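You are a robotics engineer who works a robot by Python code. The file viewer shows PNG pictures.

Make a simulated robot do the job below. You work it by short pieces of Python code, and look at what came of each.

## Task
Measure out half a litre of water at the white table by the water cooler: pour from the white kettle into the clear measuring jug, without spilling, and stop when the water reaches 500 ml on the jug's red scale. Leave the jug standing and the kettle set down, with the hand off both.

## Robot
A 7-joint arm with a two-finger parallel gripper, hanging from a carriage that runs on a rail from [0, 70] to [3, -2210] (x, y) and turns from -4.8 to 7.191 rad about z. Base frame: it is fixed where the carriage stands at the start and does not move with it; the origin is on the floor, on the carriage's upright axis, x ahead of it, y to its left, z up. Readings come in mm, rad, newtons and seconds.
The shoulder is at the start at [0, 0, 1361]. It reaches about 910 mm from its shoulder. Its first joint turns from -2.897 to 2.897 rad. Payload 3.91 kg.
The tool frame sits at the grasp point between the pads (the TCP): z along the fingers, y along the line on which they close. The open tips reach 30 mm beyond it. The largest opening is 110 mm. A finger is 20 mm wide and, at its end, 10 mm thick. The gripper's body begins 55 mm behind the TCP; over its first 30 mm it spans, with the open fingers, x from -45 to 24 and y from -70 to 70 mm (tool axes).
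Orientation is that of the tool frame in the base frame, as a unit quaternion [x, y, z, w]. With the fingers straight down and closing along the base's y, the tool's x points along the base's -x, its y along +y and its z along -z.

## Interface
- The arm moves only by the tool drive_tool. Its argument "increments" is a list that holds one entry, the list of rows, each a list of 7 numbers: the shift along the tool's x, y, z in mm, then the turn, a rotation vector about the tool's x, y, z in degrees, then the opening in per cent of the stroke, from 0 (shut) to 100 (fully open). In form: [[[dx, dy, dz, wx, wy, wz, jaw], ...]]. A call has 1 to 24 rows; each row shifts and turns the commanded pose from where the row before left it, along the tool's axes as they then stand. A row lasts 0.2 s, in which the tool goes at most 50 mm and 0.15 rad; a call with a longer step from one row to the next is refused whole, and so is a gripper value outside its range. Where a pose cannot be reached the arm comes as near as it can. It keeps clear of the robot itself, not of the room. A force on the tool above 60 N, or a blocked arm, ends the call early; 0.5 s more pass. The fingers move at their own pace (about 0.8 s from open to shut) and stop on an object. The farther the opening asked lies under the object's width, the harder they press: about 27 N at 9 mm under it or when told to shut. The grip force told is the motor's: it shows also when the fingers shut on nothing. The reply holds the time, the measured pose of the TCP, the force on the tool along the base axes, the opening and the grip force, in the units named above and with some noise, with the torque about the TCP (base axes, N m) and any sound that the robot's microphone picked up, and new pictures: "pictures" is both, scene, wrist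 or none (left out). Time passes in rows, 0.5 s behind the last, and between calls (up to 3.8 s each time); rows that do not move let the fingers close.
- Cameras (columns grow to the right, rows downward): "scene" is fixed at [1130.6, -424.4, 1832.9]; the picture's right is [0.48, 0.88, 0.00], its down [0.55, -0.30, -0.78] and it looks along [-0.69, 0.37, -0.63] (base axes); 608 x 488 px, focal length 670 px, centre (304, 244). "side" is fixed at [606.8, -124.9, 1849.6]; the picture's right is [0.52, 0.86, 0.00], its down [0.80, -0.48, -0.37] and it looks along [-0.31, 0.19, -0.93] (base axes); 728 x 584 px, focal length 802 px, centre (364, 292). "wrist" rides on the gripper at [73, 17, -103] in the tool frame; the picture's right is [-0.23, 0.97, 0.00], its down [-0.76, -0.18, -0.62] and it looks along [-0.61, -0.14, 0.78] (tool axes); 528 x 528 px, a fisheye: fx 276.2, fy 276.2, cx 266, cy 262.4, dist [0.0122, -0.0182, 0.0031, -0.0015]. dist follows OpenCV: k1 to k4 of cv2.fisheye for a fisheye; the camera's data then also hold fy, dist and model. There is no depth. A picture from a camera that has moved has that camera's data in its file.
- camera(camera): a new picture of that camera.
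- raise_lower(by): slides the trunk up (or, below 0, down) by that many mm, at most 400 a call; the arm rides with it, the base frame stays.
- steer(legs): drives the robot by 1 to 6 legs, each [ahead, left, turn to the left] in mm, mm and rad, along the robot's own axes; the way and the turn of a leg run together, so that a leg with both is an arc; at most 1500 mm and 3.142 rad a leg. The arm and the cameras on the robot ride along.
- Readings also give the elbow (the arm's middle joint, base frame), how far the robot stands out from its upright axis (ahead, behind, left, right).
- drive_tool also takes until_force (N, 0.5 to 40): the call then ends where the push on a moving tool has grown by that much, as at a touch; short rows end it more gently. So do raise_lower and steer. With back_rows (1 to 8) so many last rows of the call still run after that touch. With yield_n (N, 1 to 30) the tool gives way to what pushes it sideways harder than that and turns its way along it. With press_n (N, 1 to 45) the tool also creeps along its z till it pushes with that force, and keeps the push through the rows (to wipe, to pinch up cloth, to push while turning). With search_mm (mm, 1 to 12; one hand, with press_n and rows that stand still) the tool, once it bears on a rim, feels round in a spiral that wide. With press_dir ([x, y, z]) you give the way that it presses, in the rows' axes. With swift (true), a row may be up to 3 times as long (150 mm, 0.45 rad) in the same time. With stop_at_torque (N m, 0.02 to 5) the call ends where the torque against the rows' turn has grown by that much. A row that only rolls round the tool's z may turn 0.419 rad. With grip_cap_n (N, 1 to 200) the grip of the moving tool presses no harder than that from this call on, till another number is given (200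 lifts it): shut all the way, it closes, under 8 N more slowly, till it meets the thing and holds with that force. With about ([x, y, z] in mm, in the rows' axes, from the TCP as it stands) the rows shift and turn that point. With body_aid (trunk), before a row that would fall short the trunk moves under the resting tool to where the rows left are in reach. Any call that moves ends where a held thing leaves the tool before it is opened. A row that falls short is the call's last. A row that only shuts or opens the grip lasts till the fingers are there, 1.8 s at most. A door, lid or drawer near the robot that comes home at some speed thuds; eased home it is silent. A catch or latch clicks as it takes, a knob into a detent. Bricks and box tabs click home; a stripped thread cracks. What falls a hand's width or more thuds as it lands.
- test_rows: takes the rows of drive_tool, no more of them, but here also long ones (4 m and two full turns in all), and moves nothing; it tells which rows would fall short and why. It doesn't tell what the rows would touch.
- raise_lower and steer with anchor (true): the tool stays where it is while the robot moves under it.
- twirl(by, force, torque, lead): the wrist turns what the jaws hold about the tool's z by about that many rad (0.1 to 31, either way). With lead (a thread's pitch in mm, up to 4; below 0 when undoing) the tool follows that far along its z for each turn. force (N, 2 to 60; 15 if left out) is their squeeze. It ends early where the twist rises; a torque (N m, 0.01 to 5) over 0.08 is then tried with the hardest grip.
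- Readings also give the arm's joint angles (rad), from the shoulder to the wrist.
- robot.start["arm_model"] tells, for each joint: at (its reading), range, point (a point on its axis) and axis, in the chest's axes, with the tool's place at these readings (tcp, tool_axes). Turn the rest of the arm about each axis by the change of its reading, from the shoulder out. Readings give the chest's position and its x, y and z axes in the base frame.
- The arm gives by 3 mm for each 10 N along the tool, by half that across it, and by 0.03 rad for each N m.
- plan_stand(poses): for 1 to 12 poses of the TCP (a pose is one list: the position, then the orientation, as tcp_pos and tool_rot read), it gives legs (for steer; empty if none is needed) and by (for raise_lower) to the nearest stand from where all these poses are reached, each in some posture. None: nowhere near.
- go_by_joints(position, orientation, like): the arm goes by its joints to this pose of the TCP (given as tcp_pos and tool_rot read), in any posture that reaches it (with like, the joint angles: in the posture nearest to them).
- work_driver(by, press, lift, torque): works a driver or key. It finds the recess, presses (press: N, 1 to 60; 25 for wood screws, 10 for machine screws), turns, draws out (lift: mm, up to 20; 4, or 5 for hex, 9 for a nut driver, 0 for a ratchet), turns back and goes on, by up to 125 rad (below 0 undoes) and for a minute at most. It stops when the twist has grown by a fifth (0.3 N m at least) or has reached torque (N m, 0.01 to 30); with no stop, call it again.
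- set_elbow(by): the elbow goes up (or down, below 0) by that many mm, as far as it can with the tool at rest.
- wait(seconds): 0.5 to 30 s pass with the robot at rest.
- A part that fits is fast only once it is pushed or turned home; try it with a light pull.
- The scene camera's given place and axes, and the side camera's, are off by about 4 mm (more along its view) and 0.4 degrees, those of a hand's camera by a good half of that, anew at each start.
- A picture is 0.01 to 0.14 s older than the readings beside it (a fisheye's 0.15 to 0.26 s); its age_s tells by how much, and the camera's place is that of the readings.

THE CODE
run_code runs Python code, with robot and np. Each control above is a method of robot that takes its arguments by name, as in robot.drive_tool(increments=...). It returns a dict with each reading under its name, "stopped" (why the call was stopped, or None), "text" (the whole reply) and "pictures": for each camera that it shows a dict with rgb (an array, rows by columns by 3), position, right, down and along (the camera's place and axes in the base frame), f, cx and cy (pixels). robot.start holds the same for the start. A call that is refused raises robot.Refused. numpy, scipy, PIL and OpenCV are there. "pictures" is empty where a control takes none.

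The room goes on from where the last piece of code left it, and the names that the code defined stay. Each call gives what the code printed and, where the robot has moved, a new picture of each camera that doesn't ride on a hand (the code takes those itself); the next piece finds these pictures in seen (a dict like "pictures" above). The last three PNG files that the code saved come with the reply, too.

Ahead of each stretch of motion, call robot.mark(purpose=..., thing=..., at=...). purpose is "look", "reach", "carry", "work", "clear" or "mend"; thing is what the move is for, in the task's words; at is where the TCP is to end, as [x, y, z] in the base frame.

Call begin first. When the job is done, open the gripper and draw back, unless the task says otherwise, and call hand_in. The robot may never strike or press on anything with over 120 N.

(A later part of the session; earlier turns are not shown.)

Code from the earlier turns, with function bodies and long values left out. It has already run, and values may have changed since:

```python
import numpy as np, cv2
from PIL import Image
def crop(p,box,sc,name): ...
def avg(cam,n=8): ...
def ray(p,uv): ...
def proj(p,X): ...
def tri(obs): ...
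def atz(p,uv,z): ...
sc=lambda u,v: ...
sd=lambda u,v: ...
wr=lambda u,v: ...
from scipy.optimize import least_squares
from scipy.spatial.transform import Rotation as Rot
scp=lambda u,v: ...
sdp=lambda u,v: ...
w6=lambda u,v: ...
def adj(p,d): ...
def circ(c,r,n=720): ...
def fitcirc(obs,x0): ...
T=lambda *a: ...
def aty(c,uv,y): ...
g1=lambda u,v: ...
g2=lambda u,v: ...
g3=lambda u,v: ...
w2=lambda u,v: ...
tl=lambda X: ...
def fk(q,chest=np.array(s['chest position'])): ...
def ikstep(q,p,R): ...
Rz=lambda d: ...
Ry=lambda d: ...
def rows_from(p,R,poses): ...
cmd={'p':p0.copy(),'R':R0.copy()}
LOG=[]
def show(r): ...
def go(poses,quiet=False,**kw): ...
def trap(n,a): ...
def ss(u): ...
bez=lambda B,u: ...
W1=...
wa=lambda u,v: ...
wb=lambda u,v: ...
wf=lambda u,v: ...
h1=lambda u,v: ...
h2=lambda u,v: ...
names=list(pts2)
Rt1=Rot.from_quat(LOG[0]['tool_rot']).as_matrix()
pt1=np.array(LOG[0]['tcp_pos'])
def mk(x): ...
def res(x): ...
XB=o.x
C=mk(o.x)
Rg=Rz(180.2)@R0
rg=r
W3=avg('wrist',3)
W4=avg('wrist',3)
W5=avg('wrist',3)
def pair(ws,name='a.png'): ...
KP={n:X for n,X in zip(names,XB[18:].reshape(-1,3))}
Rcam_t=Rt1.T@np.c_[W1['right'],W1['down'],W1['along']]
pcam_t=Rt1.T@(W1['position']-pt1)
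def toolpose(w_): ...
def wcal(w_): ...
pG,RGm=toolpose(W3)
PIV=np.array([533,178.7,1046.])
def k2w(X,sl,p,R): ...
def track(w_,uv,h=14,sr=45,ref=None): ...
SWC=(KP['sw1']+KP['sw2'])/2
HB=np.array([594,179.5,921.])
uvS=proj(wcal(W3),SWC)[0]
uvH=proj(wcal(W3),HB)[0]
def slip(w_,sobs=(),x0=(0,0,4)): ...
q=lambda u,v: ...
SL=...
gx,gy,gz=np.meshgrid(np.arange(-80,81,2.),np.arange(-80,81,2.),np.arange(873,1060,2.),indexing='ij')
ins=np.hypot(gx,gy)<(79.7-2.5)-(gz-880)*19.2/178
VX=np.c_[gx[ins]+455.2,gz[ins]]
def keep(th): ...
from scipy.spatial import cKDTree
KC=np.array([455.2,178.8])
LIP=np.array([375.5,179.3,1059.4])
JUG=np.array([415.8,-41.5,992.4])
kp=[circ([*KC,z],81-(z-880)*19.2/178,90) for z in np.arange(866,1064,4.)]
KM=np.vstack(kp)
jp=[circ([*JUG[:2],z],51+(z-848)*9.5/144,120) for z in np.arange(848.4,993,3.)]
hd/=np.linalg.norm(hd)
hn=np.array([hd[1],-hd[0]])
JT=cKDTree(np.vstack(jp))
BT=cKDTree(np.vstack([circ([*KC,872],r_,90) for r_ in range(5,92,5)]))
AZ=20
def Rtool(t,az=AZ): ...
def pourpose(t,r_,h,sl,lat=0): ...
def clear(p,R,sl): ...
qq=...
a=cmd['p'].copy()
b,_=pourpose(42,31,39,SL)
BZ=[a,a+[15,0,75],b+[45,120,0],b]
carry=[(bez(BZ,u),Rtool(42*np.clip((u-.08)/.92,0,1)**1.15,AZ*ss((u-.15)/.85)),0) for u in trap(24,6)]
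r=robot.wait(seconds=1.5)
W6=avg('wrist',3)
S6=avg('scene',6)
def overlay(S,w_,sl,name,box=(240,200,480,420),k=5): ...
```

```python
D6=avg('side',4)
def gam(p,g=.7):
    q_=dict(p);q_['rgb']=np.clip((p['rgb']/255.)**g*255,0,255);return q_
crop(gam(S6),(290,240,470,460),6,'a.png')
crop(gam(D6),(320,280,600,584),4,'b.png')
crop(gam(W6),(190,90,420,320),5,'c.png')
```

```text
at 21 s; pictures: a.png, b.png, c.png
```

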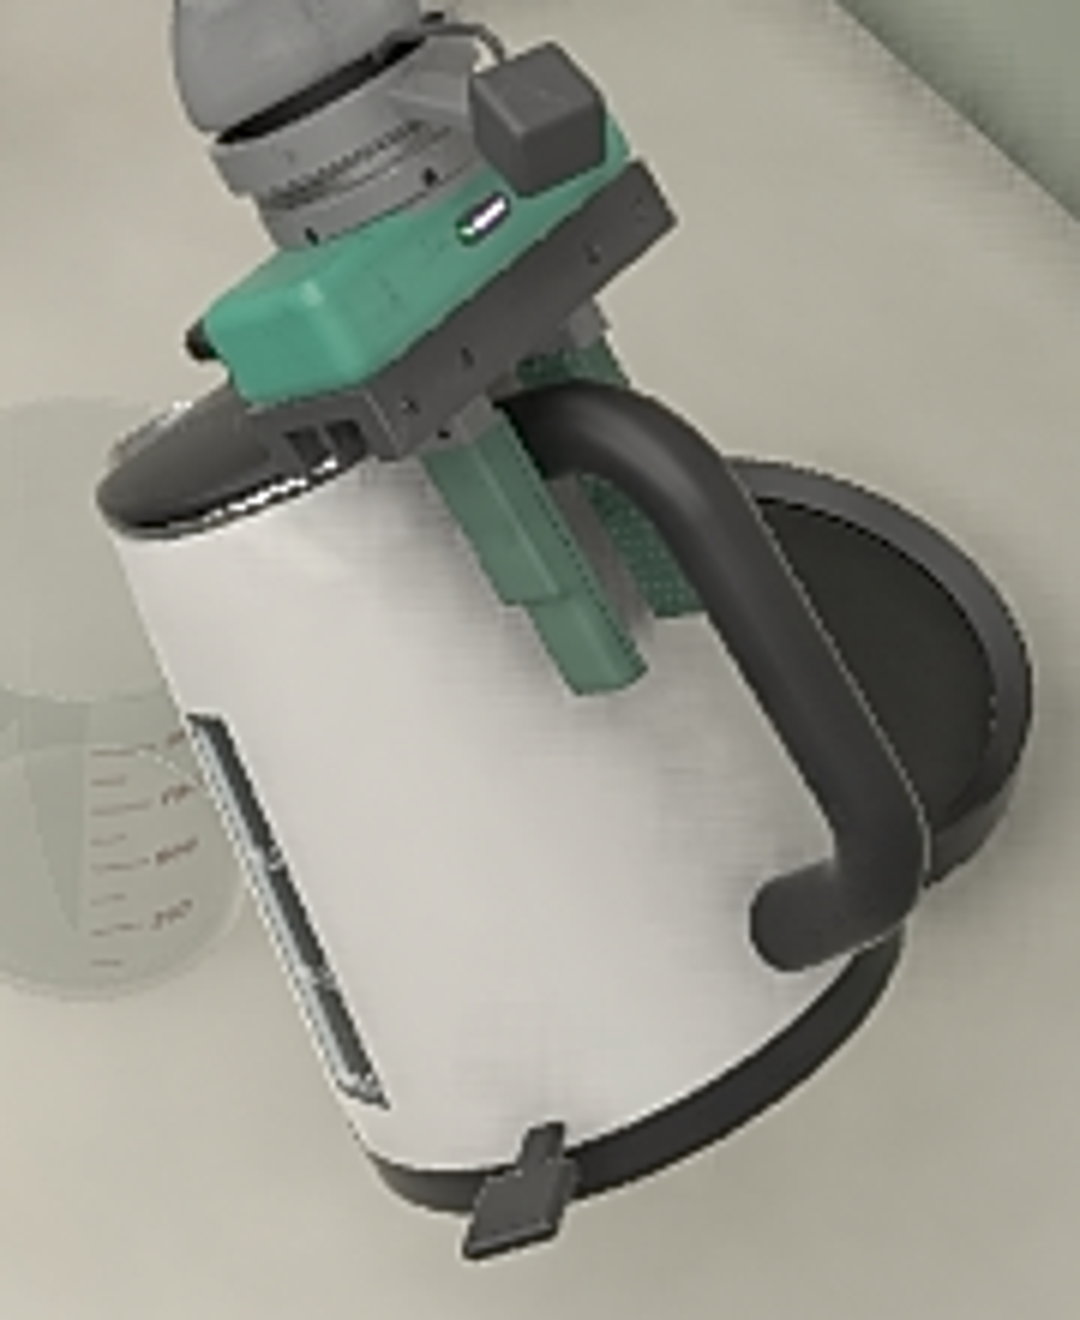

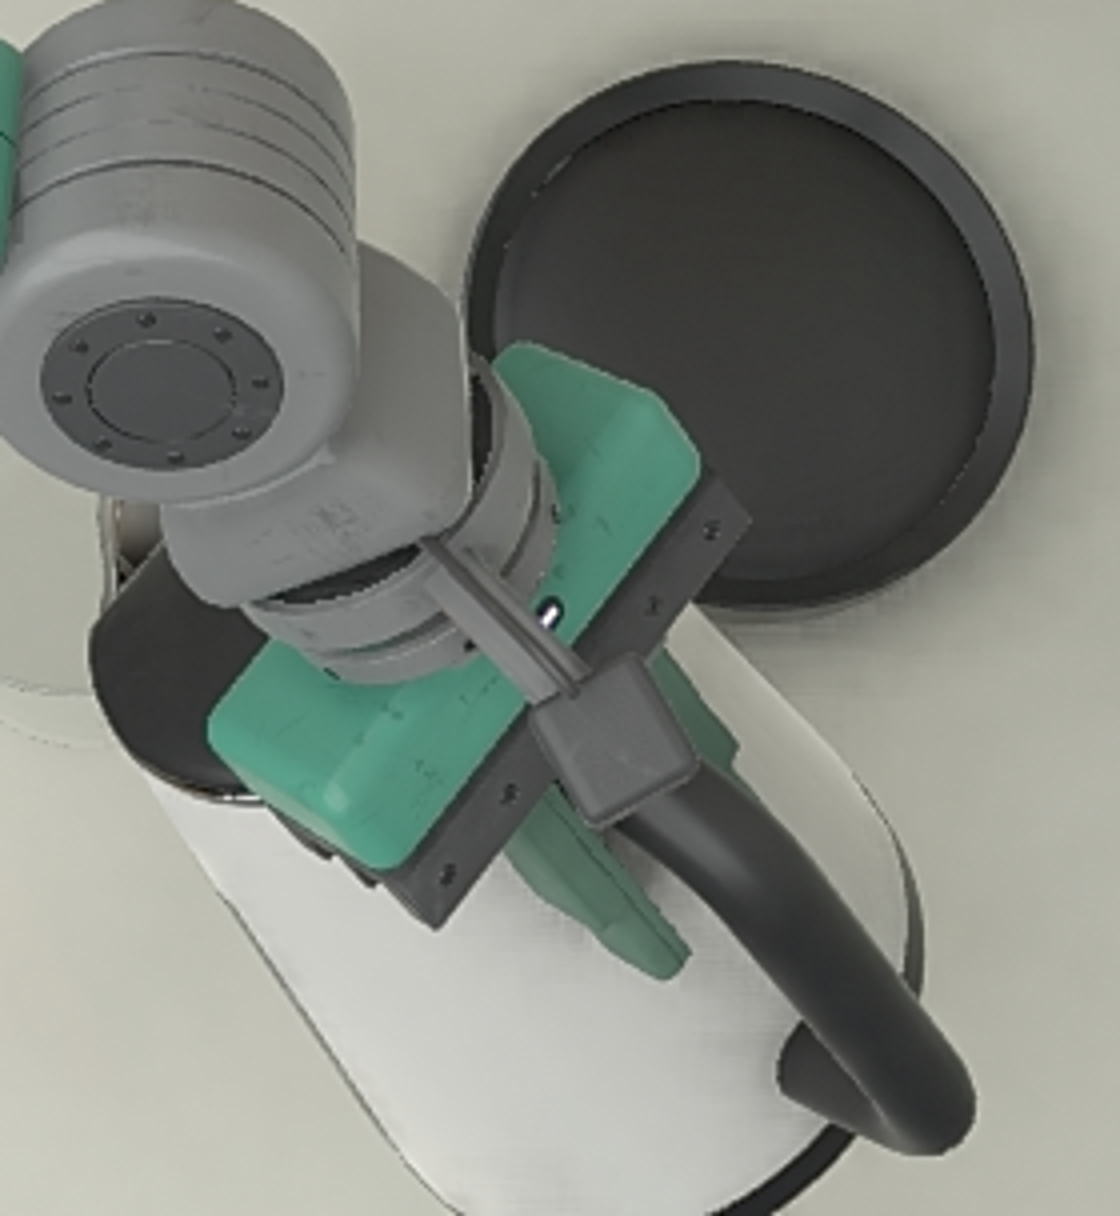

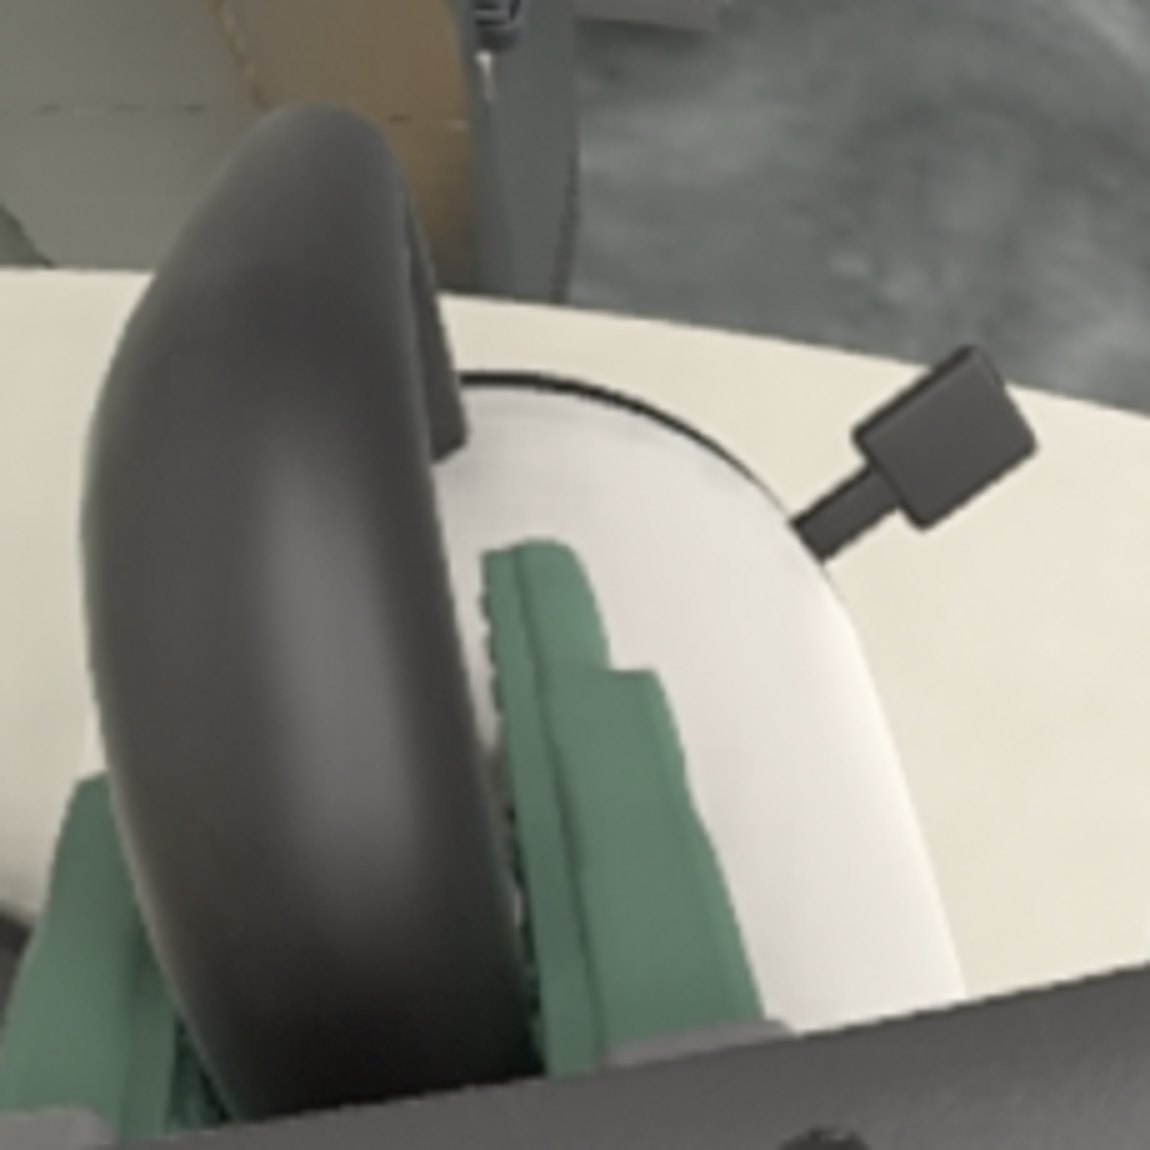

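```python
def k2w(X,sl,p,R):
    sl=np.r_[sl,np.zeros(6-len(sl))]
    X=np.atleast_2d(X);Rs=Ry(-sl[2])@Rot.from_euler('xz',sl[4:6],degrees=True).as_matrix()
    Y=(X-PIV)@Rs.T+PIV+[sl[0],sl[3],sl[1]]
    return (Y-pG)@RGm@R.T+p
def fit6(w_,obs,x0=np.zeros(6)):
    p,R=toolpose(w_);CC=dict(C);CC['w']=wcal(w_)
    def f(sl):
        r=[sl[0]/5,sl[1]/5,sl[3]/2,sl[4]/2,sl[5]/2]
        for n,c,uv in obs:r+=list((proj(CC[c],k2w(KP[n],sl,p,R))[0]-uv)/.7)
        return r
    o=least_squares(f,x0);print('slip',o.x.round(1),'res',np.round(o.fun[5:],1));return o.x
q=lambda u,v:np.array([290+u/6-.5,240+v/6-.5]);qw=lambda u,v:np.array([190+u/5-.5,90+v/5-.5]);qd=lambda u,v:np.array([320+u/4-.5,280+v/4-.5])
sl6=fit6(W6,[('sw1','scene',q(464,1250)),('sw2','scene',q(555,1232)),('wTR','scene',q(222,716)),('wTL','scene',q(186,714)),('wBR','scene',q(391,1106)),('wBL','scene',q(347,1099)),('sw1','w',qw(1038,446)),('sw2','w',qw(972,343)),('lidL','side',qd(100,620))])
overlay(S6,W6,sl6,'b.png',box=(250,230,480,460))
p,R=toolpose(W6)
for X,c,uv in [([24.4,46.2,-63.6],'scene',q(410,406)),([24.4,25,-63.6],'scene',q(467,357)),([24.4,-25,-63.6],'scene',q(593,252)),([24.4,46.2,-63.6],'side',qd(448,875)),([24.4,-46.2,-63.6],'side',qd(712,531))]:
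    print(c,(proj(C[c],p+R@X)[0]-uv).round(1))
print('base rim',fitcirc([('side',qd(*u)) for u in[(735,60),(600,91),(500,200),(900,116),(1000,235),(1034,350),(1000,480),(900,577),(780,607)]]+[('scene',q(*u)) for u in[(750,457),(880,492),(980,570),(1033,690)]],[455,178,868,90]))
print('base floor',fitcirc([('side',qd(*u)) for u in[(735,100),(600,135),(520,220),(900,165),(970,255),(994,350),(965,470),(770,580)]]+[('scene',q(*u)) for u in[(770,498),(880,538),(960,610),(995,700)]],[455,178,868,90]))
```

```text
slip [-4.7 -2.  -1.6  0.3 -1.3  0. ] res [ 0.5  0.   0.  -2.5  0.8  0.3  1.3  0.2 -0.1 -0.7  0.4  0.4  0.4  0.2
  0.7  1.6  0.4  2. ]
lip [16.5  2.2 50.8] clear (np.float64(10.2), np.float64(65.8), np.float64(46.0))
scene [ 1.9 -3.2]
scene [ 1.6 -2.8]
scene [ 1.5 -2.9]
side [ 2.3 -1.6]
side [ 2.9 -2.1]
base rim (array([456.5, 177.6, 872.3,  89.4]), array([ 0.9,  1.2, -1.3, -0.7, -1.9,  0.2,  0.1,  0.4, -0.2, -0.2,  0.6,
       -0.3,  1.2]))
base floor (array([456.4, 177.1, 864.2,  79.5]), array([ 0.1,  0.2,  0.1, -0.6, -0.5, -0. ,  0.4, -0.5,  0.1,  0.1, -0.2,
        0.9]))
at 21 s; pictures: b.png
```

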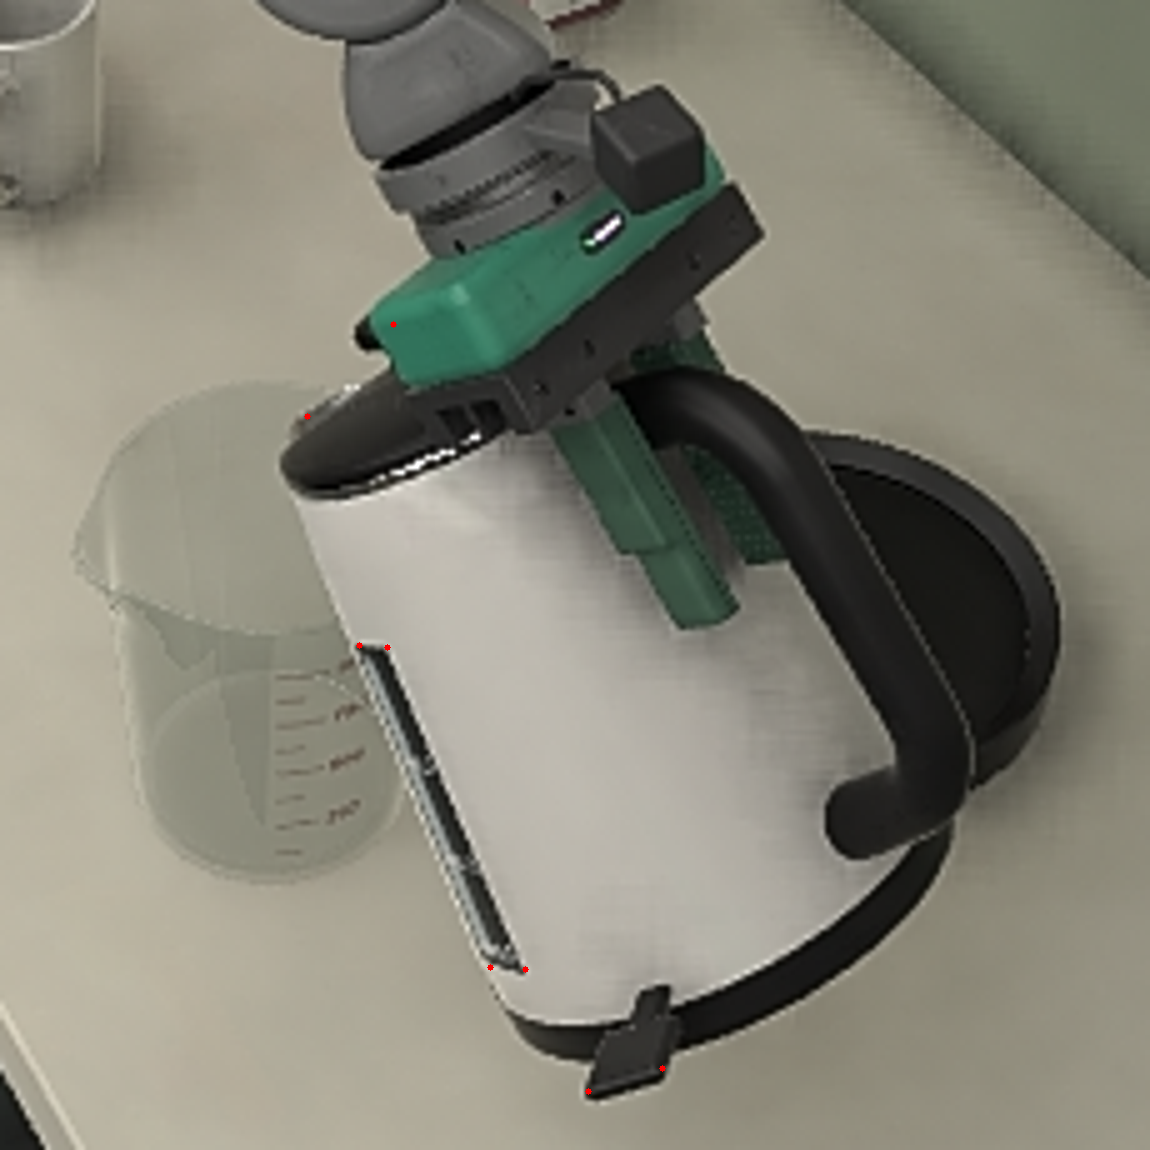

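```python
a=cmd['p'].copy();b,Rb=pourpose(53,30,34,sl6)
print(a.round(),b.round(),[clear(b,Rb,sl6-[0,0,d,0,0,0])[0] for d in(0,5,11)])
robot.mark(purpose='work',thing='white kettle',at=[520,-4,1155])
r=go([(a+(b-a)*u,Rtool(42+11*u),0) for u in trap(9,3)]);TT=53
r=robot.wait(seconds=1);show(r);print(r['mean force'])
W7=avg('wrist',3);S7=avg('scene',6)
overlay(S7,W7,sl6,'b.png',box=(250,230,480,460));pair((W6,W7))
```

```text
[ 576.   17. 1115.] [ 572.   15. 1129.] [np.float64(18.3), np.float64(16.1), np.float64(8.7)]
t 23.6 p [570.7, 16.2, 1127.4] rot [0.883, 0.157, 0.436, -0.076] F [-0.1, 0.2, -14.0] T [-0.02, 0.19, -0.02] w 23.8 27.4 stop None
t 24.6 p [570.6, 16.1, 1127.7] rot [0.881, 0.157, 0.439, -0.076] F [0.9, 0.6, -14.2] T [-0.04, 0.15, 0.01] w 23.8 26.9 stop None
[-0.06, -0.21, -13.78]
lip [27.2  2.6 36.1] clear (np.float64(18.9), np.float64(87.2), np.float64(58.0))
at 25 s; pictures: scene, side, b.png, a.png
```

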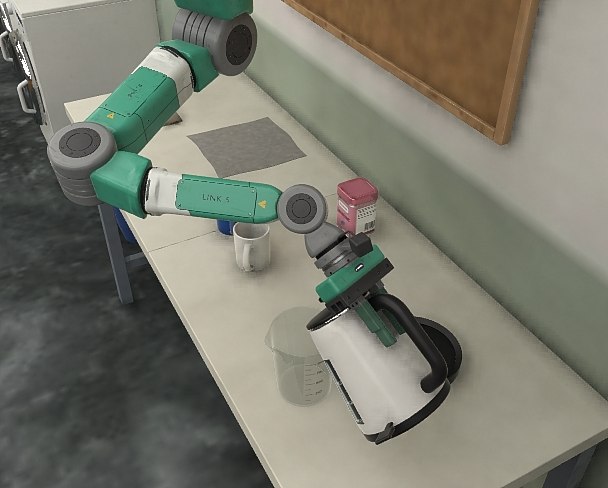

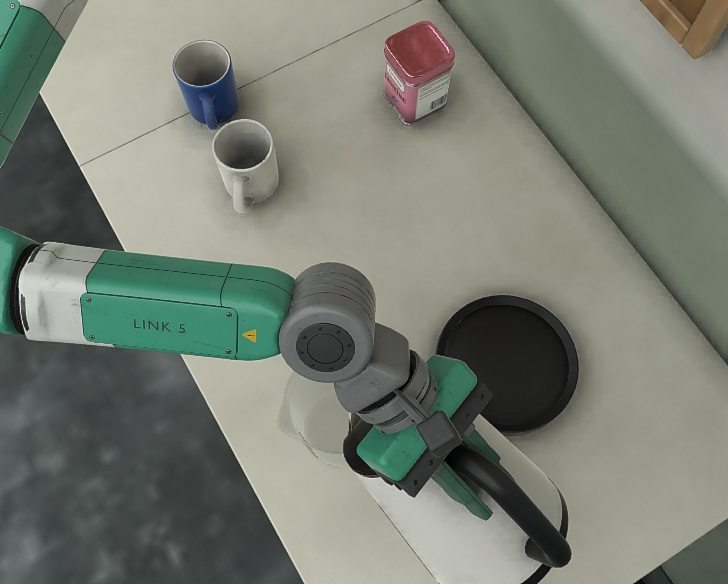

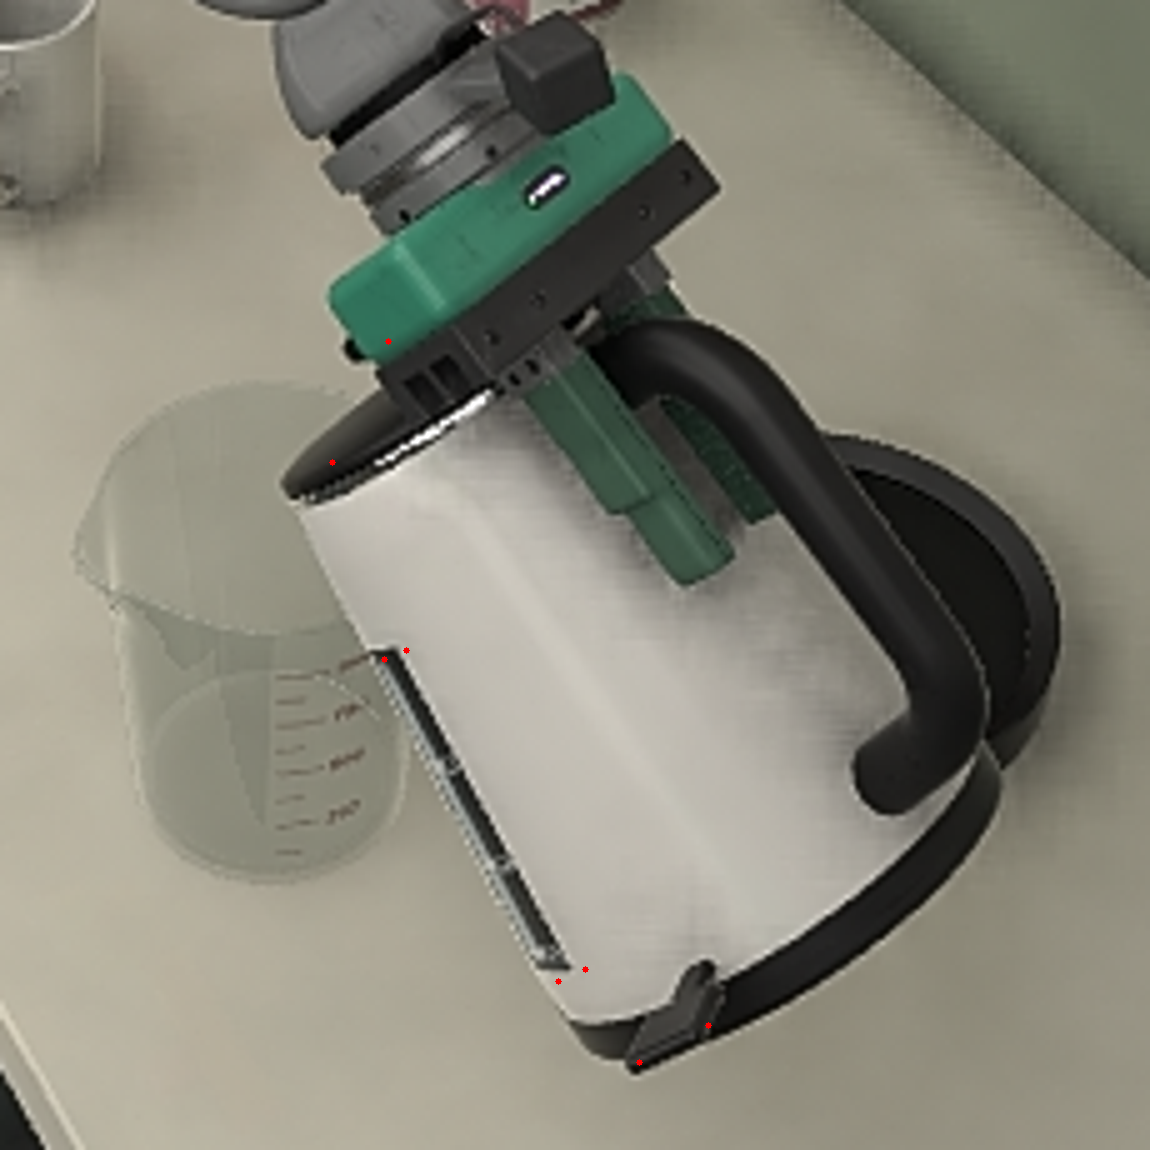

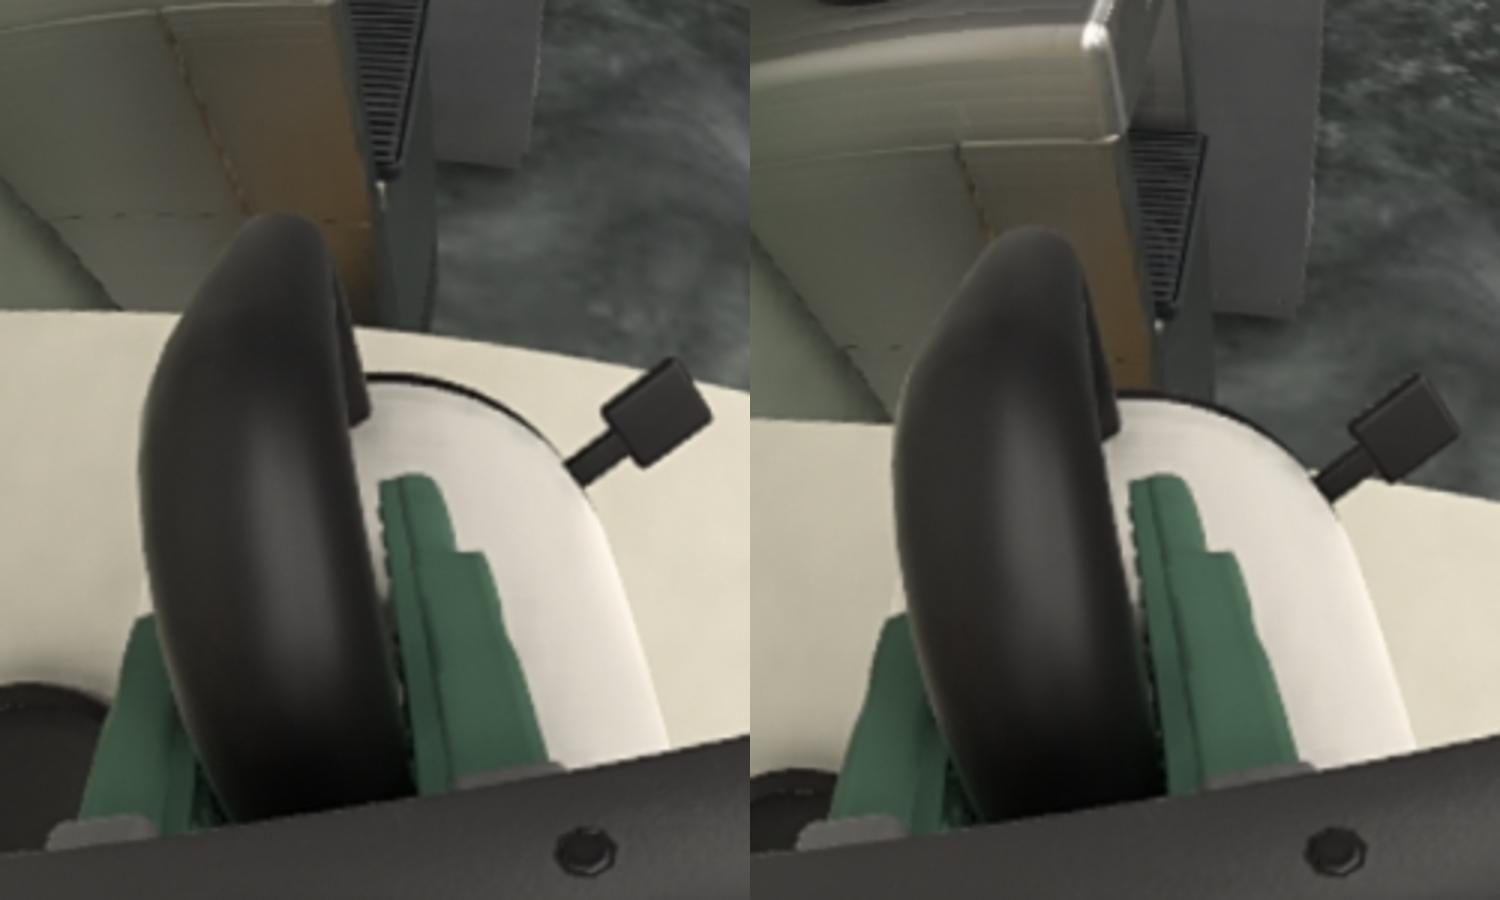

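```python
q=lambda u,v:np.array([250+u/5-.5,230+v/5-.5]);qp=lambda u,v:np.array([160+(u-750)/3-.5,40+v/3-.5])
sl7=fit6(W7,[('sw1','scene',q(628,1066)),('sw2','scene',q(706,1030)),('wTR','scene',q(397,647)),('wTL','scene',q(369,652)),('wBR','scene',q(574,969)),('wBL','scene',q(538,968)),('sw1','w',qp(1460,434)),('sw2','w',qp(1421,372))],sl6)
p,R=toolpose(W7);print((Rz(-AZ)@(k2w(LIP,sl7,p,R)[0]-JUG)).round(1),clear(p,R,sl7))
def track2(w_,ref,uv,h=9,sr=40):
    f_=lambda a:np.minimum(a['rgb'].mean(2),160).astype(np.float32)
    g0,g=f_(ref),f_(w_);u,v=uv;t=g0[v-h:v+h+1,u-h:u+h+1];S=g[v-h-sr:v+h+sr+1,u-h-15:u+h+16]
    m=cv2.matchTemplate(S,t,cv2.TM_CCOEFF_NORMED);j,i=np.unravel_index(m[1:-1,1:-1].argmax(),(m.shape[0]-2,m.shape[1]-2));j+=1;i+=1
    f=lambda a,b,c:0.5*(a-c)/(a-2*b+c)
    return np.array([i-15+f(*m[j,i-1:i+2]),j-sr+f(*m[j-1:j+2,i])]),m.max()
for w_ in(W3,W5,W6,W7):print(track2(w_,W7,(281,185)))
F0=-13.74
ml=lambda f:(f-F0)/9.81*1000
def hfor(th):return np.interp(th,[48,55,60,65,70,75,85],[38,32,28,25,22,20,18])
def step(dt,n,still=3,r_=24):
    global TT
    a=cmd['p'].copy();b,_=pourpose(TT+dt,r_,hfor(TT+dt+slc[2]),slc,lat=-1.5)
    poses=[(a+(b-a)*u,Rtool(TT+dt*u),0) for u in trap(n,2)];poses+=[poses[-1]]*still
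    r=go(poses,quiet=True,pictures='both');TT+=dt
    d,sc_=track2(r['pictures']['wrist'],W7,(281,185))
    f=r.get('mean force',r['wrist_force'])
    print('t',r['time_s'],'tool',round(TT,1),'ml',round(ml(f[2])),'F',f,'T',r['torque'],'w',r['width'],'slip px',d.round(1),round(sc_,2),r['stopped'])
    return r,ml(f[2]),d
slc=sl7.copy()
for dt,n in[(4,5),(3,4),(2.5,4),(2.5,4),(2.5,4),(2,4)]:
    r,v,d=step(dt,n)
    slc=sl7-[0,0,.32*d[1],0,0,0]
    if v>30 or r['stopped'] or abs(d[1])>16:break
S8=r['pictures']['scene'];W8=r['pictures']['wrist']
overlay(S8,W8,slc,'b.png',box=(250,230,480,460));pair((W7,W8))
```

```text
slip [-2.3 -2.  -4.9 -2.1 -0.1  0.8] res [ 1.3 -0.2 -0.7  0.2 -0.1 -0.4  0.9  0.  -1.1 -1.4  0.5  1.3  0.4 -0.8
 -0.2  1.1]
[22.2 -2.1 44.4] (np.float64(19.6), np.float64(82.3), np.float64(58.0))
(array([ -2.8032542 , -10.23853654]), np.float32(0.9238107))
(array([ -5.78458974, -22.90631709]), np.float32(0.9076458))
(array([-0.23319592, -4.67570713]), np.float32(0.97825265))
(array([-0.00666258,  0.00407856]), np.float32(0.99999976))
t 26.4 tool 57 ml -7 F [-0.23, 0.27, -13.81] T [-0.1, 0.2, -0.01] w 23.8 slip px [-0.1  1.1] 1.0 None
t 27.8 tool 60 ml -2 F [0.02, 0.23, -13.76] T [-0.12, 0.25, -0.01] w 23.8 slip px [0.1 3.1] 0.99 None
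t 29.3 tool 62.5 ml 2 F [0.12, -0.07, -13.72] T [-0.11, 0.36, 0.02] w 23.8 slip px [0.2 4.7] 0.98 None
t 30.8 tool 65.0 ml -9 F [0.14, 0.22, -13.83] T [-0.16, 0.42, 0.01] w 23.8 slip px [0.6 5.2] 0.97 None
t 32.3 tool 67.5 ml 30 F [0.08, 0.11, -13.45] T [-0.14, 0.47, -0.01] w 23.8 slip px [0.9 6.7] 0.95 None
t 33.9 tool 69.5 ml -4 F [-0.17, -0.07, -13.78] T [-0.15, 0.47, 0.01] w 23.8 slip px [1.  8.5] 0.92 None
lip [18.8  0.9 28.1] clear (np.float64(16.9), np.float64(103.2), np.float64(79.0))
at 34 s; pictures: scene, side, b.png, a.png
```

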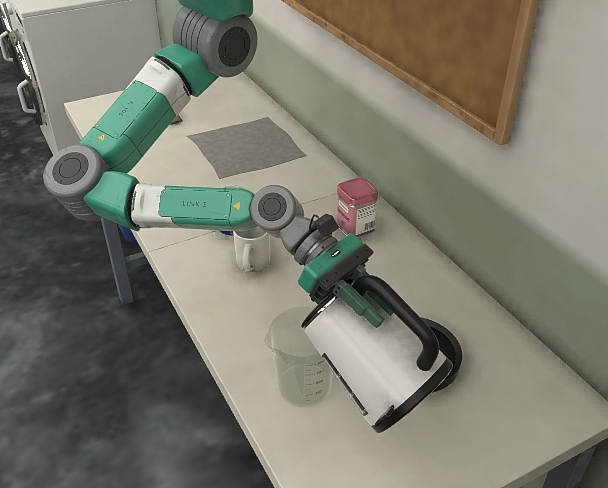

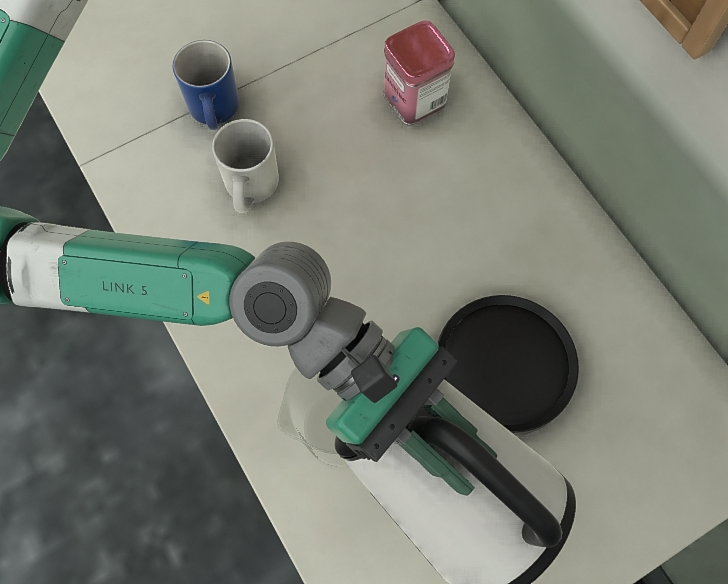

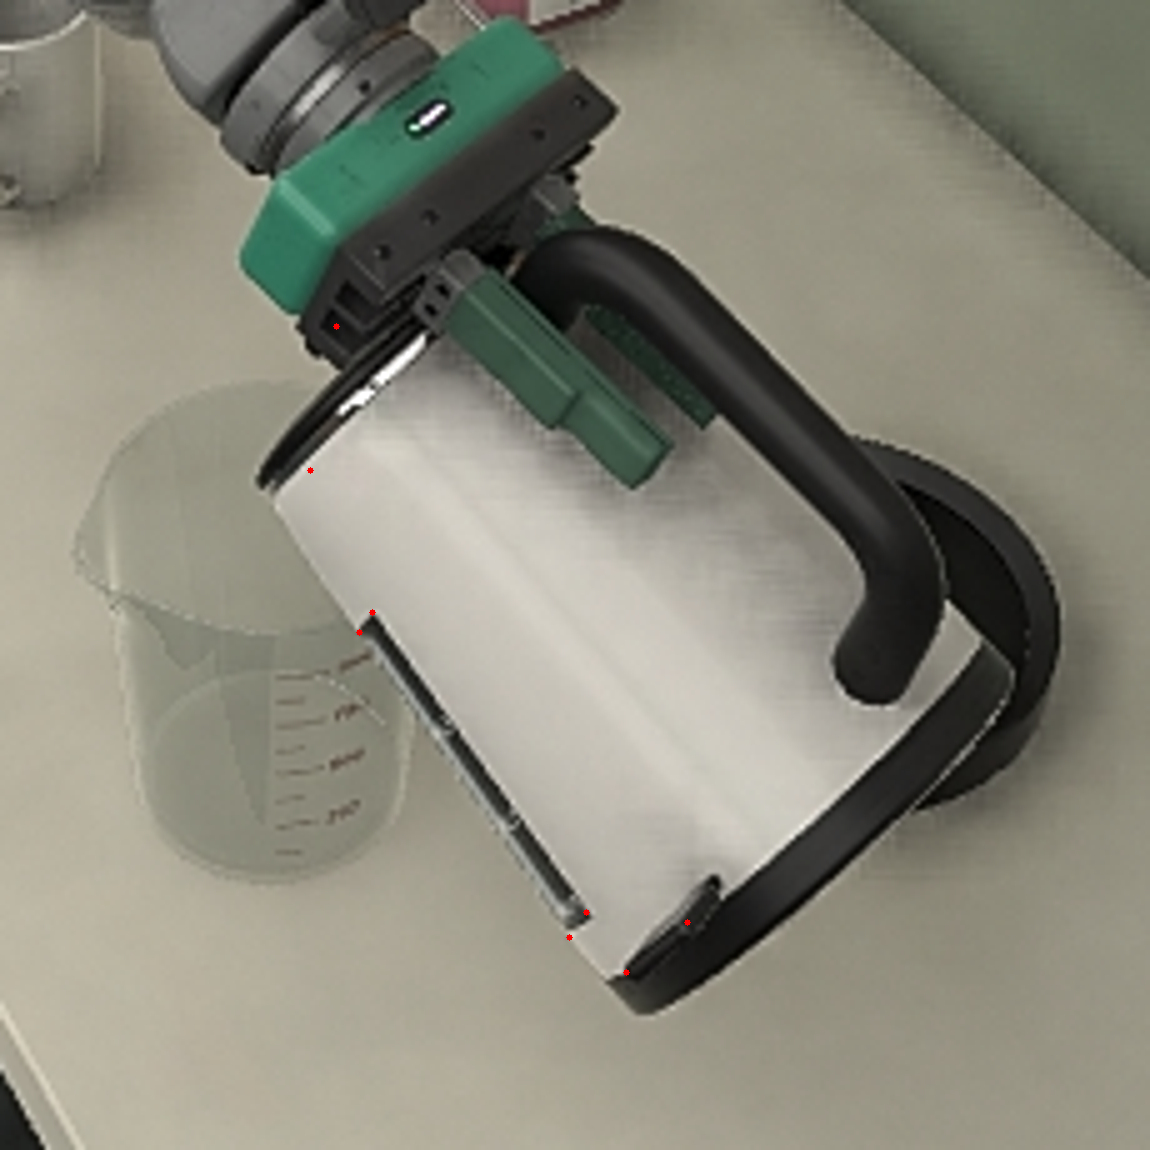

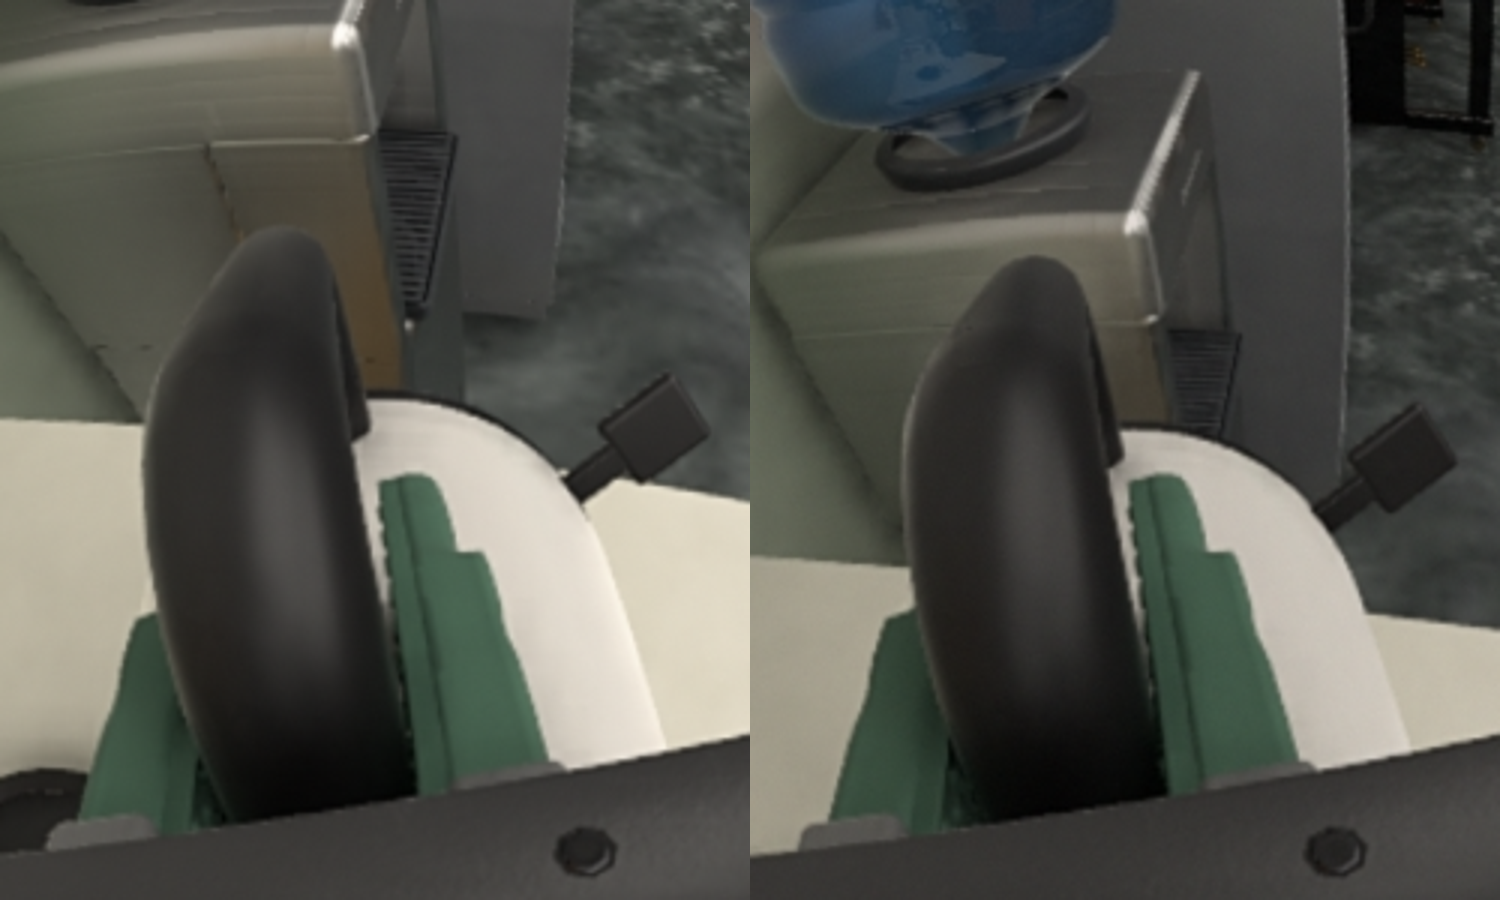

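```python
SE=avg('scene',6)
FR=[]
for dt,n in[(2,4)]*5:
    r,v,d=step(dt,n);FR.append(r['pictures']['scene'])
    slc=sl7-[0,0,.32*d[1],0,0,0]
    if v>70 or r['stopped'] or abs(d[1])>24:break
S8=r['pictures']['scene'];W9=r['pictures']['wrist']
overlay(S8,W9,slc,'b.png',box=(250,230,480,460));pair((W8,W9))
```

```text
t 35.7 tool 71.5 ml 6 F [0.07, -0.12, -13.68] T [-0.16, 0.47, -0.01] w 23.8 slip px [ 1.4 10.3] 0.9 None
t 37.3 tool 73.5 ml 8 F [-0.19, -0.27, -13.66] T [-0.2, 0.54, -0.02] w 23.8 slip px [ 1.7 12.1] 0.89 None
t 39.0 tool 75.5 ml 13 F [-0.22, -0.17, -13.61] T [-0.24, 0.58, 0.01] w 23.8 slip px [ 2. 14.] 0.86 None
t 41.5 tool 77.5 ml 16 F [0.01, -0.01, -13.58] T [-0.2, 0.61, -0.01] w 23.8 slip px [ 2.3 16. ] 0.83 None
t 43.0 tool 79.5 ml -11 F [-0.04, -0.05, -13.85] T [-0.24, 0.64, -0.02] w 23.8 slip px [ 2.6 17.5] 0.77 None
lip [21.   1.6 23.7] clear (np.float64(18.5), np.float64(119.6), np.float64(97.0))
at 43 s; pictures: scene, side, b.png, a.png
```

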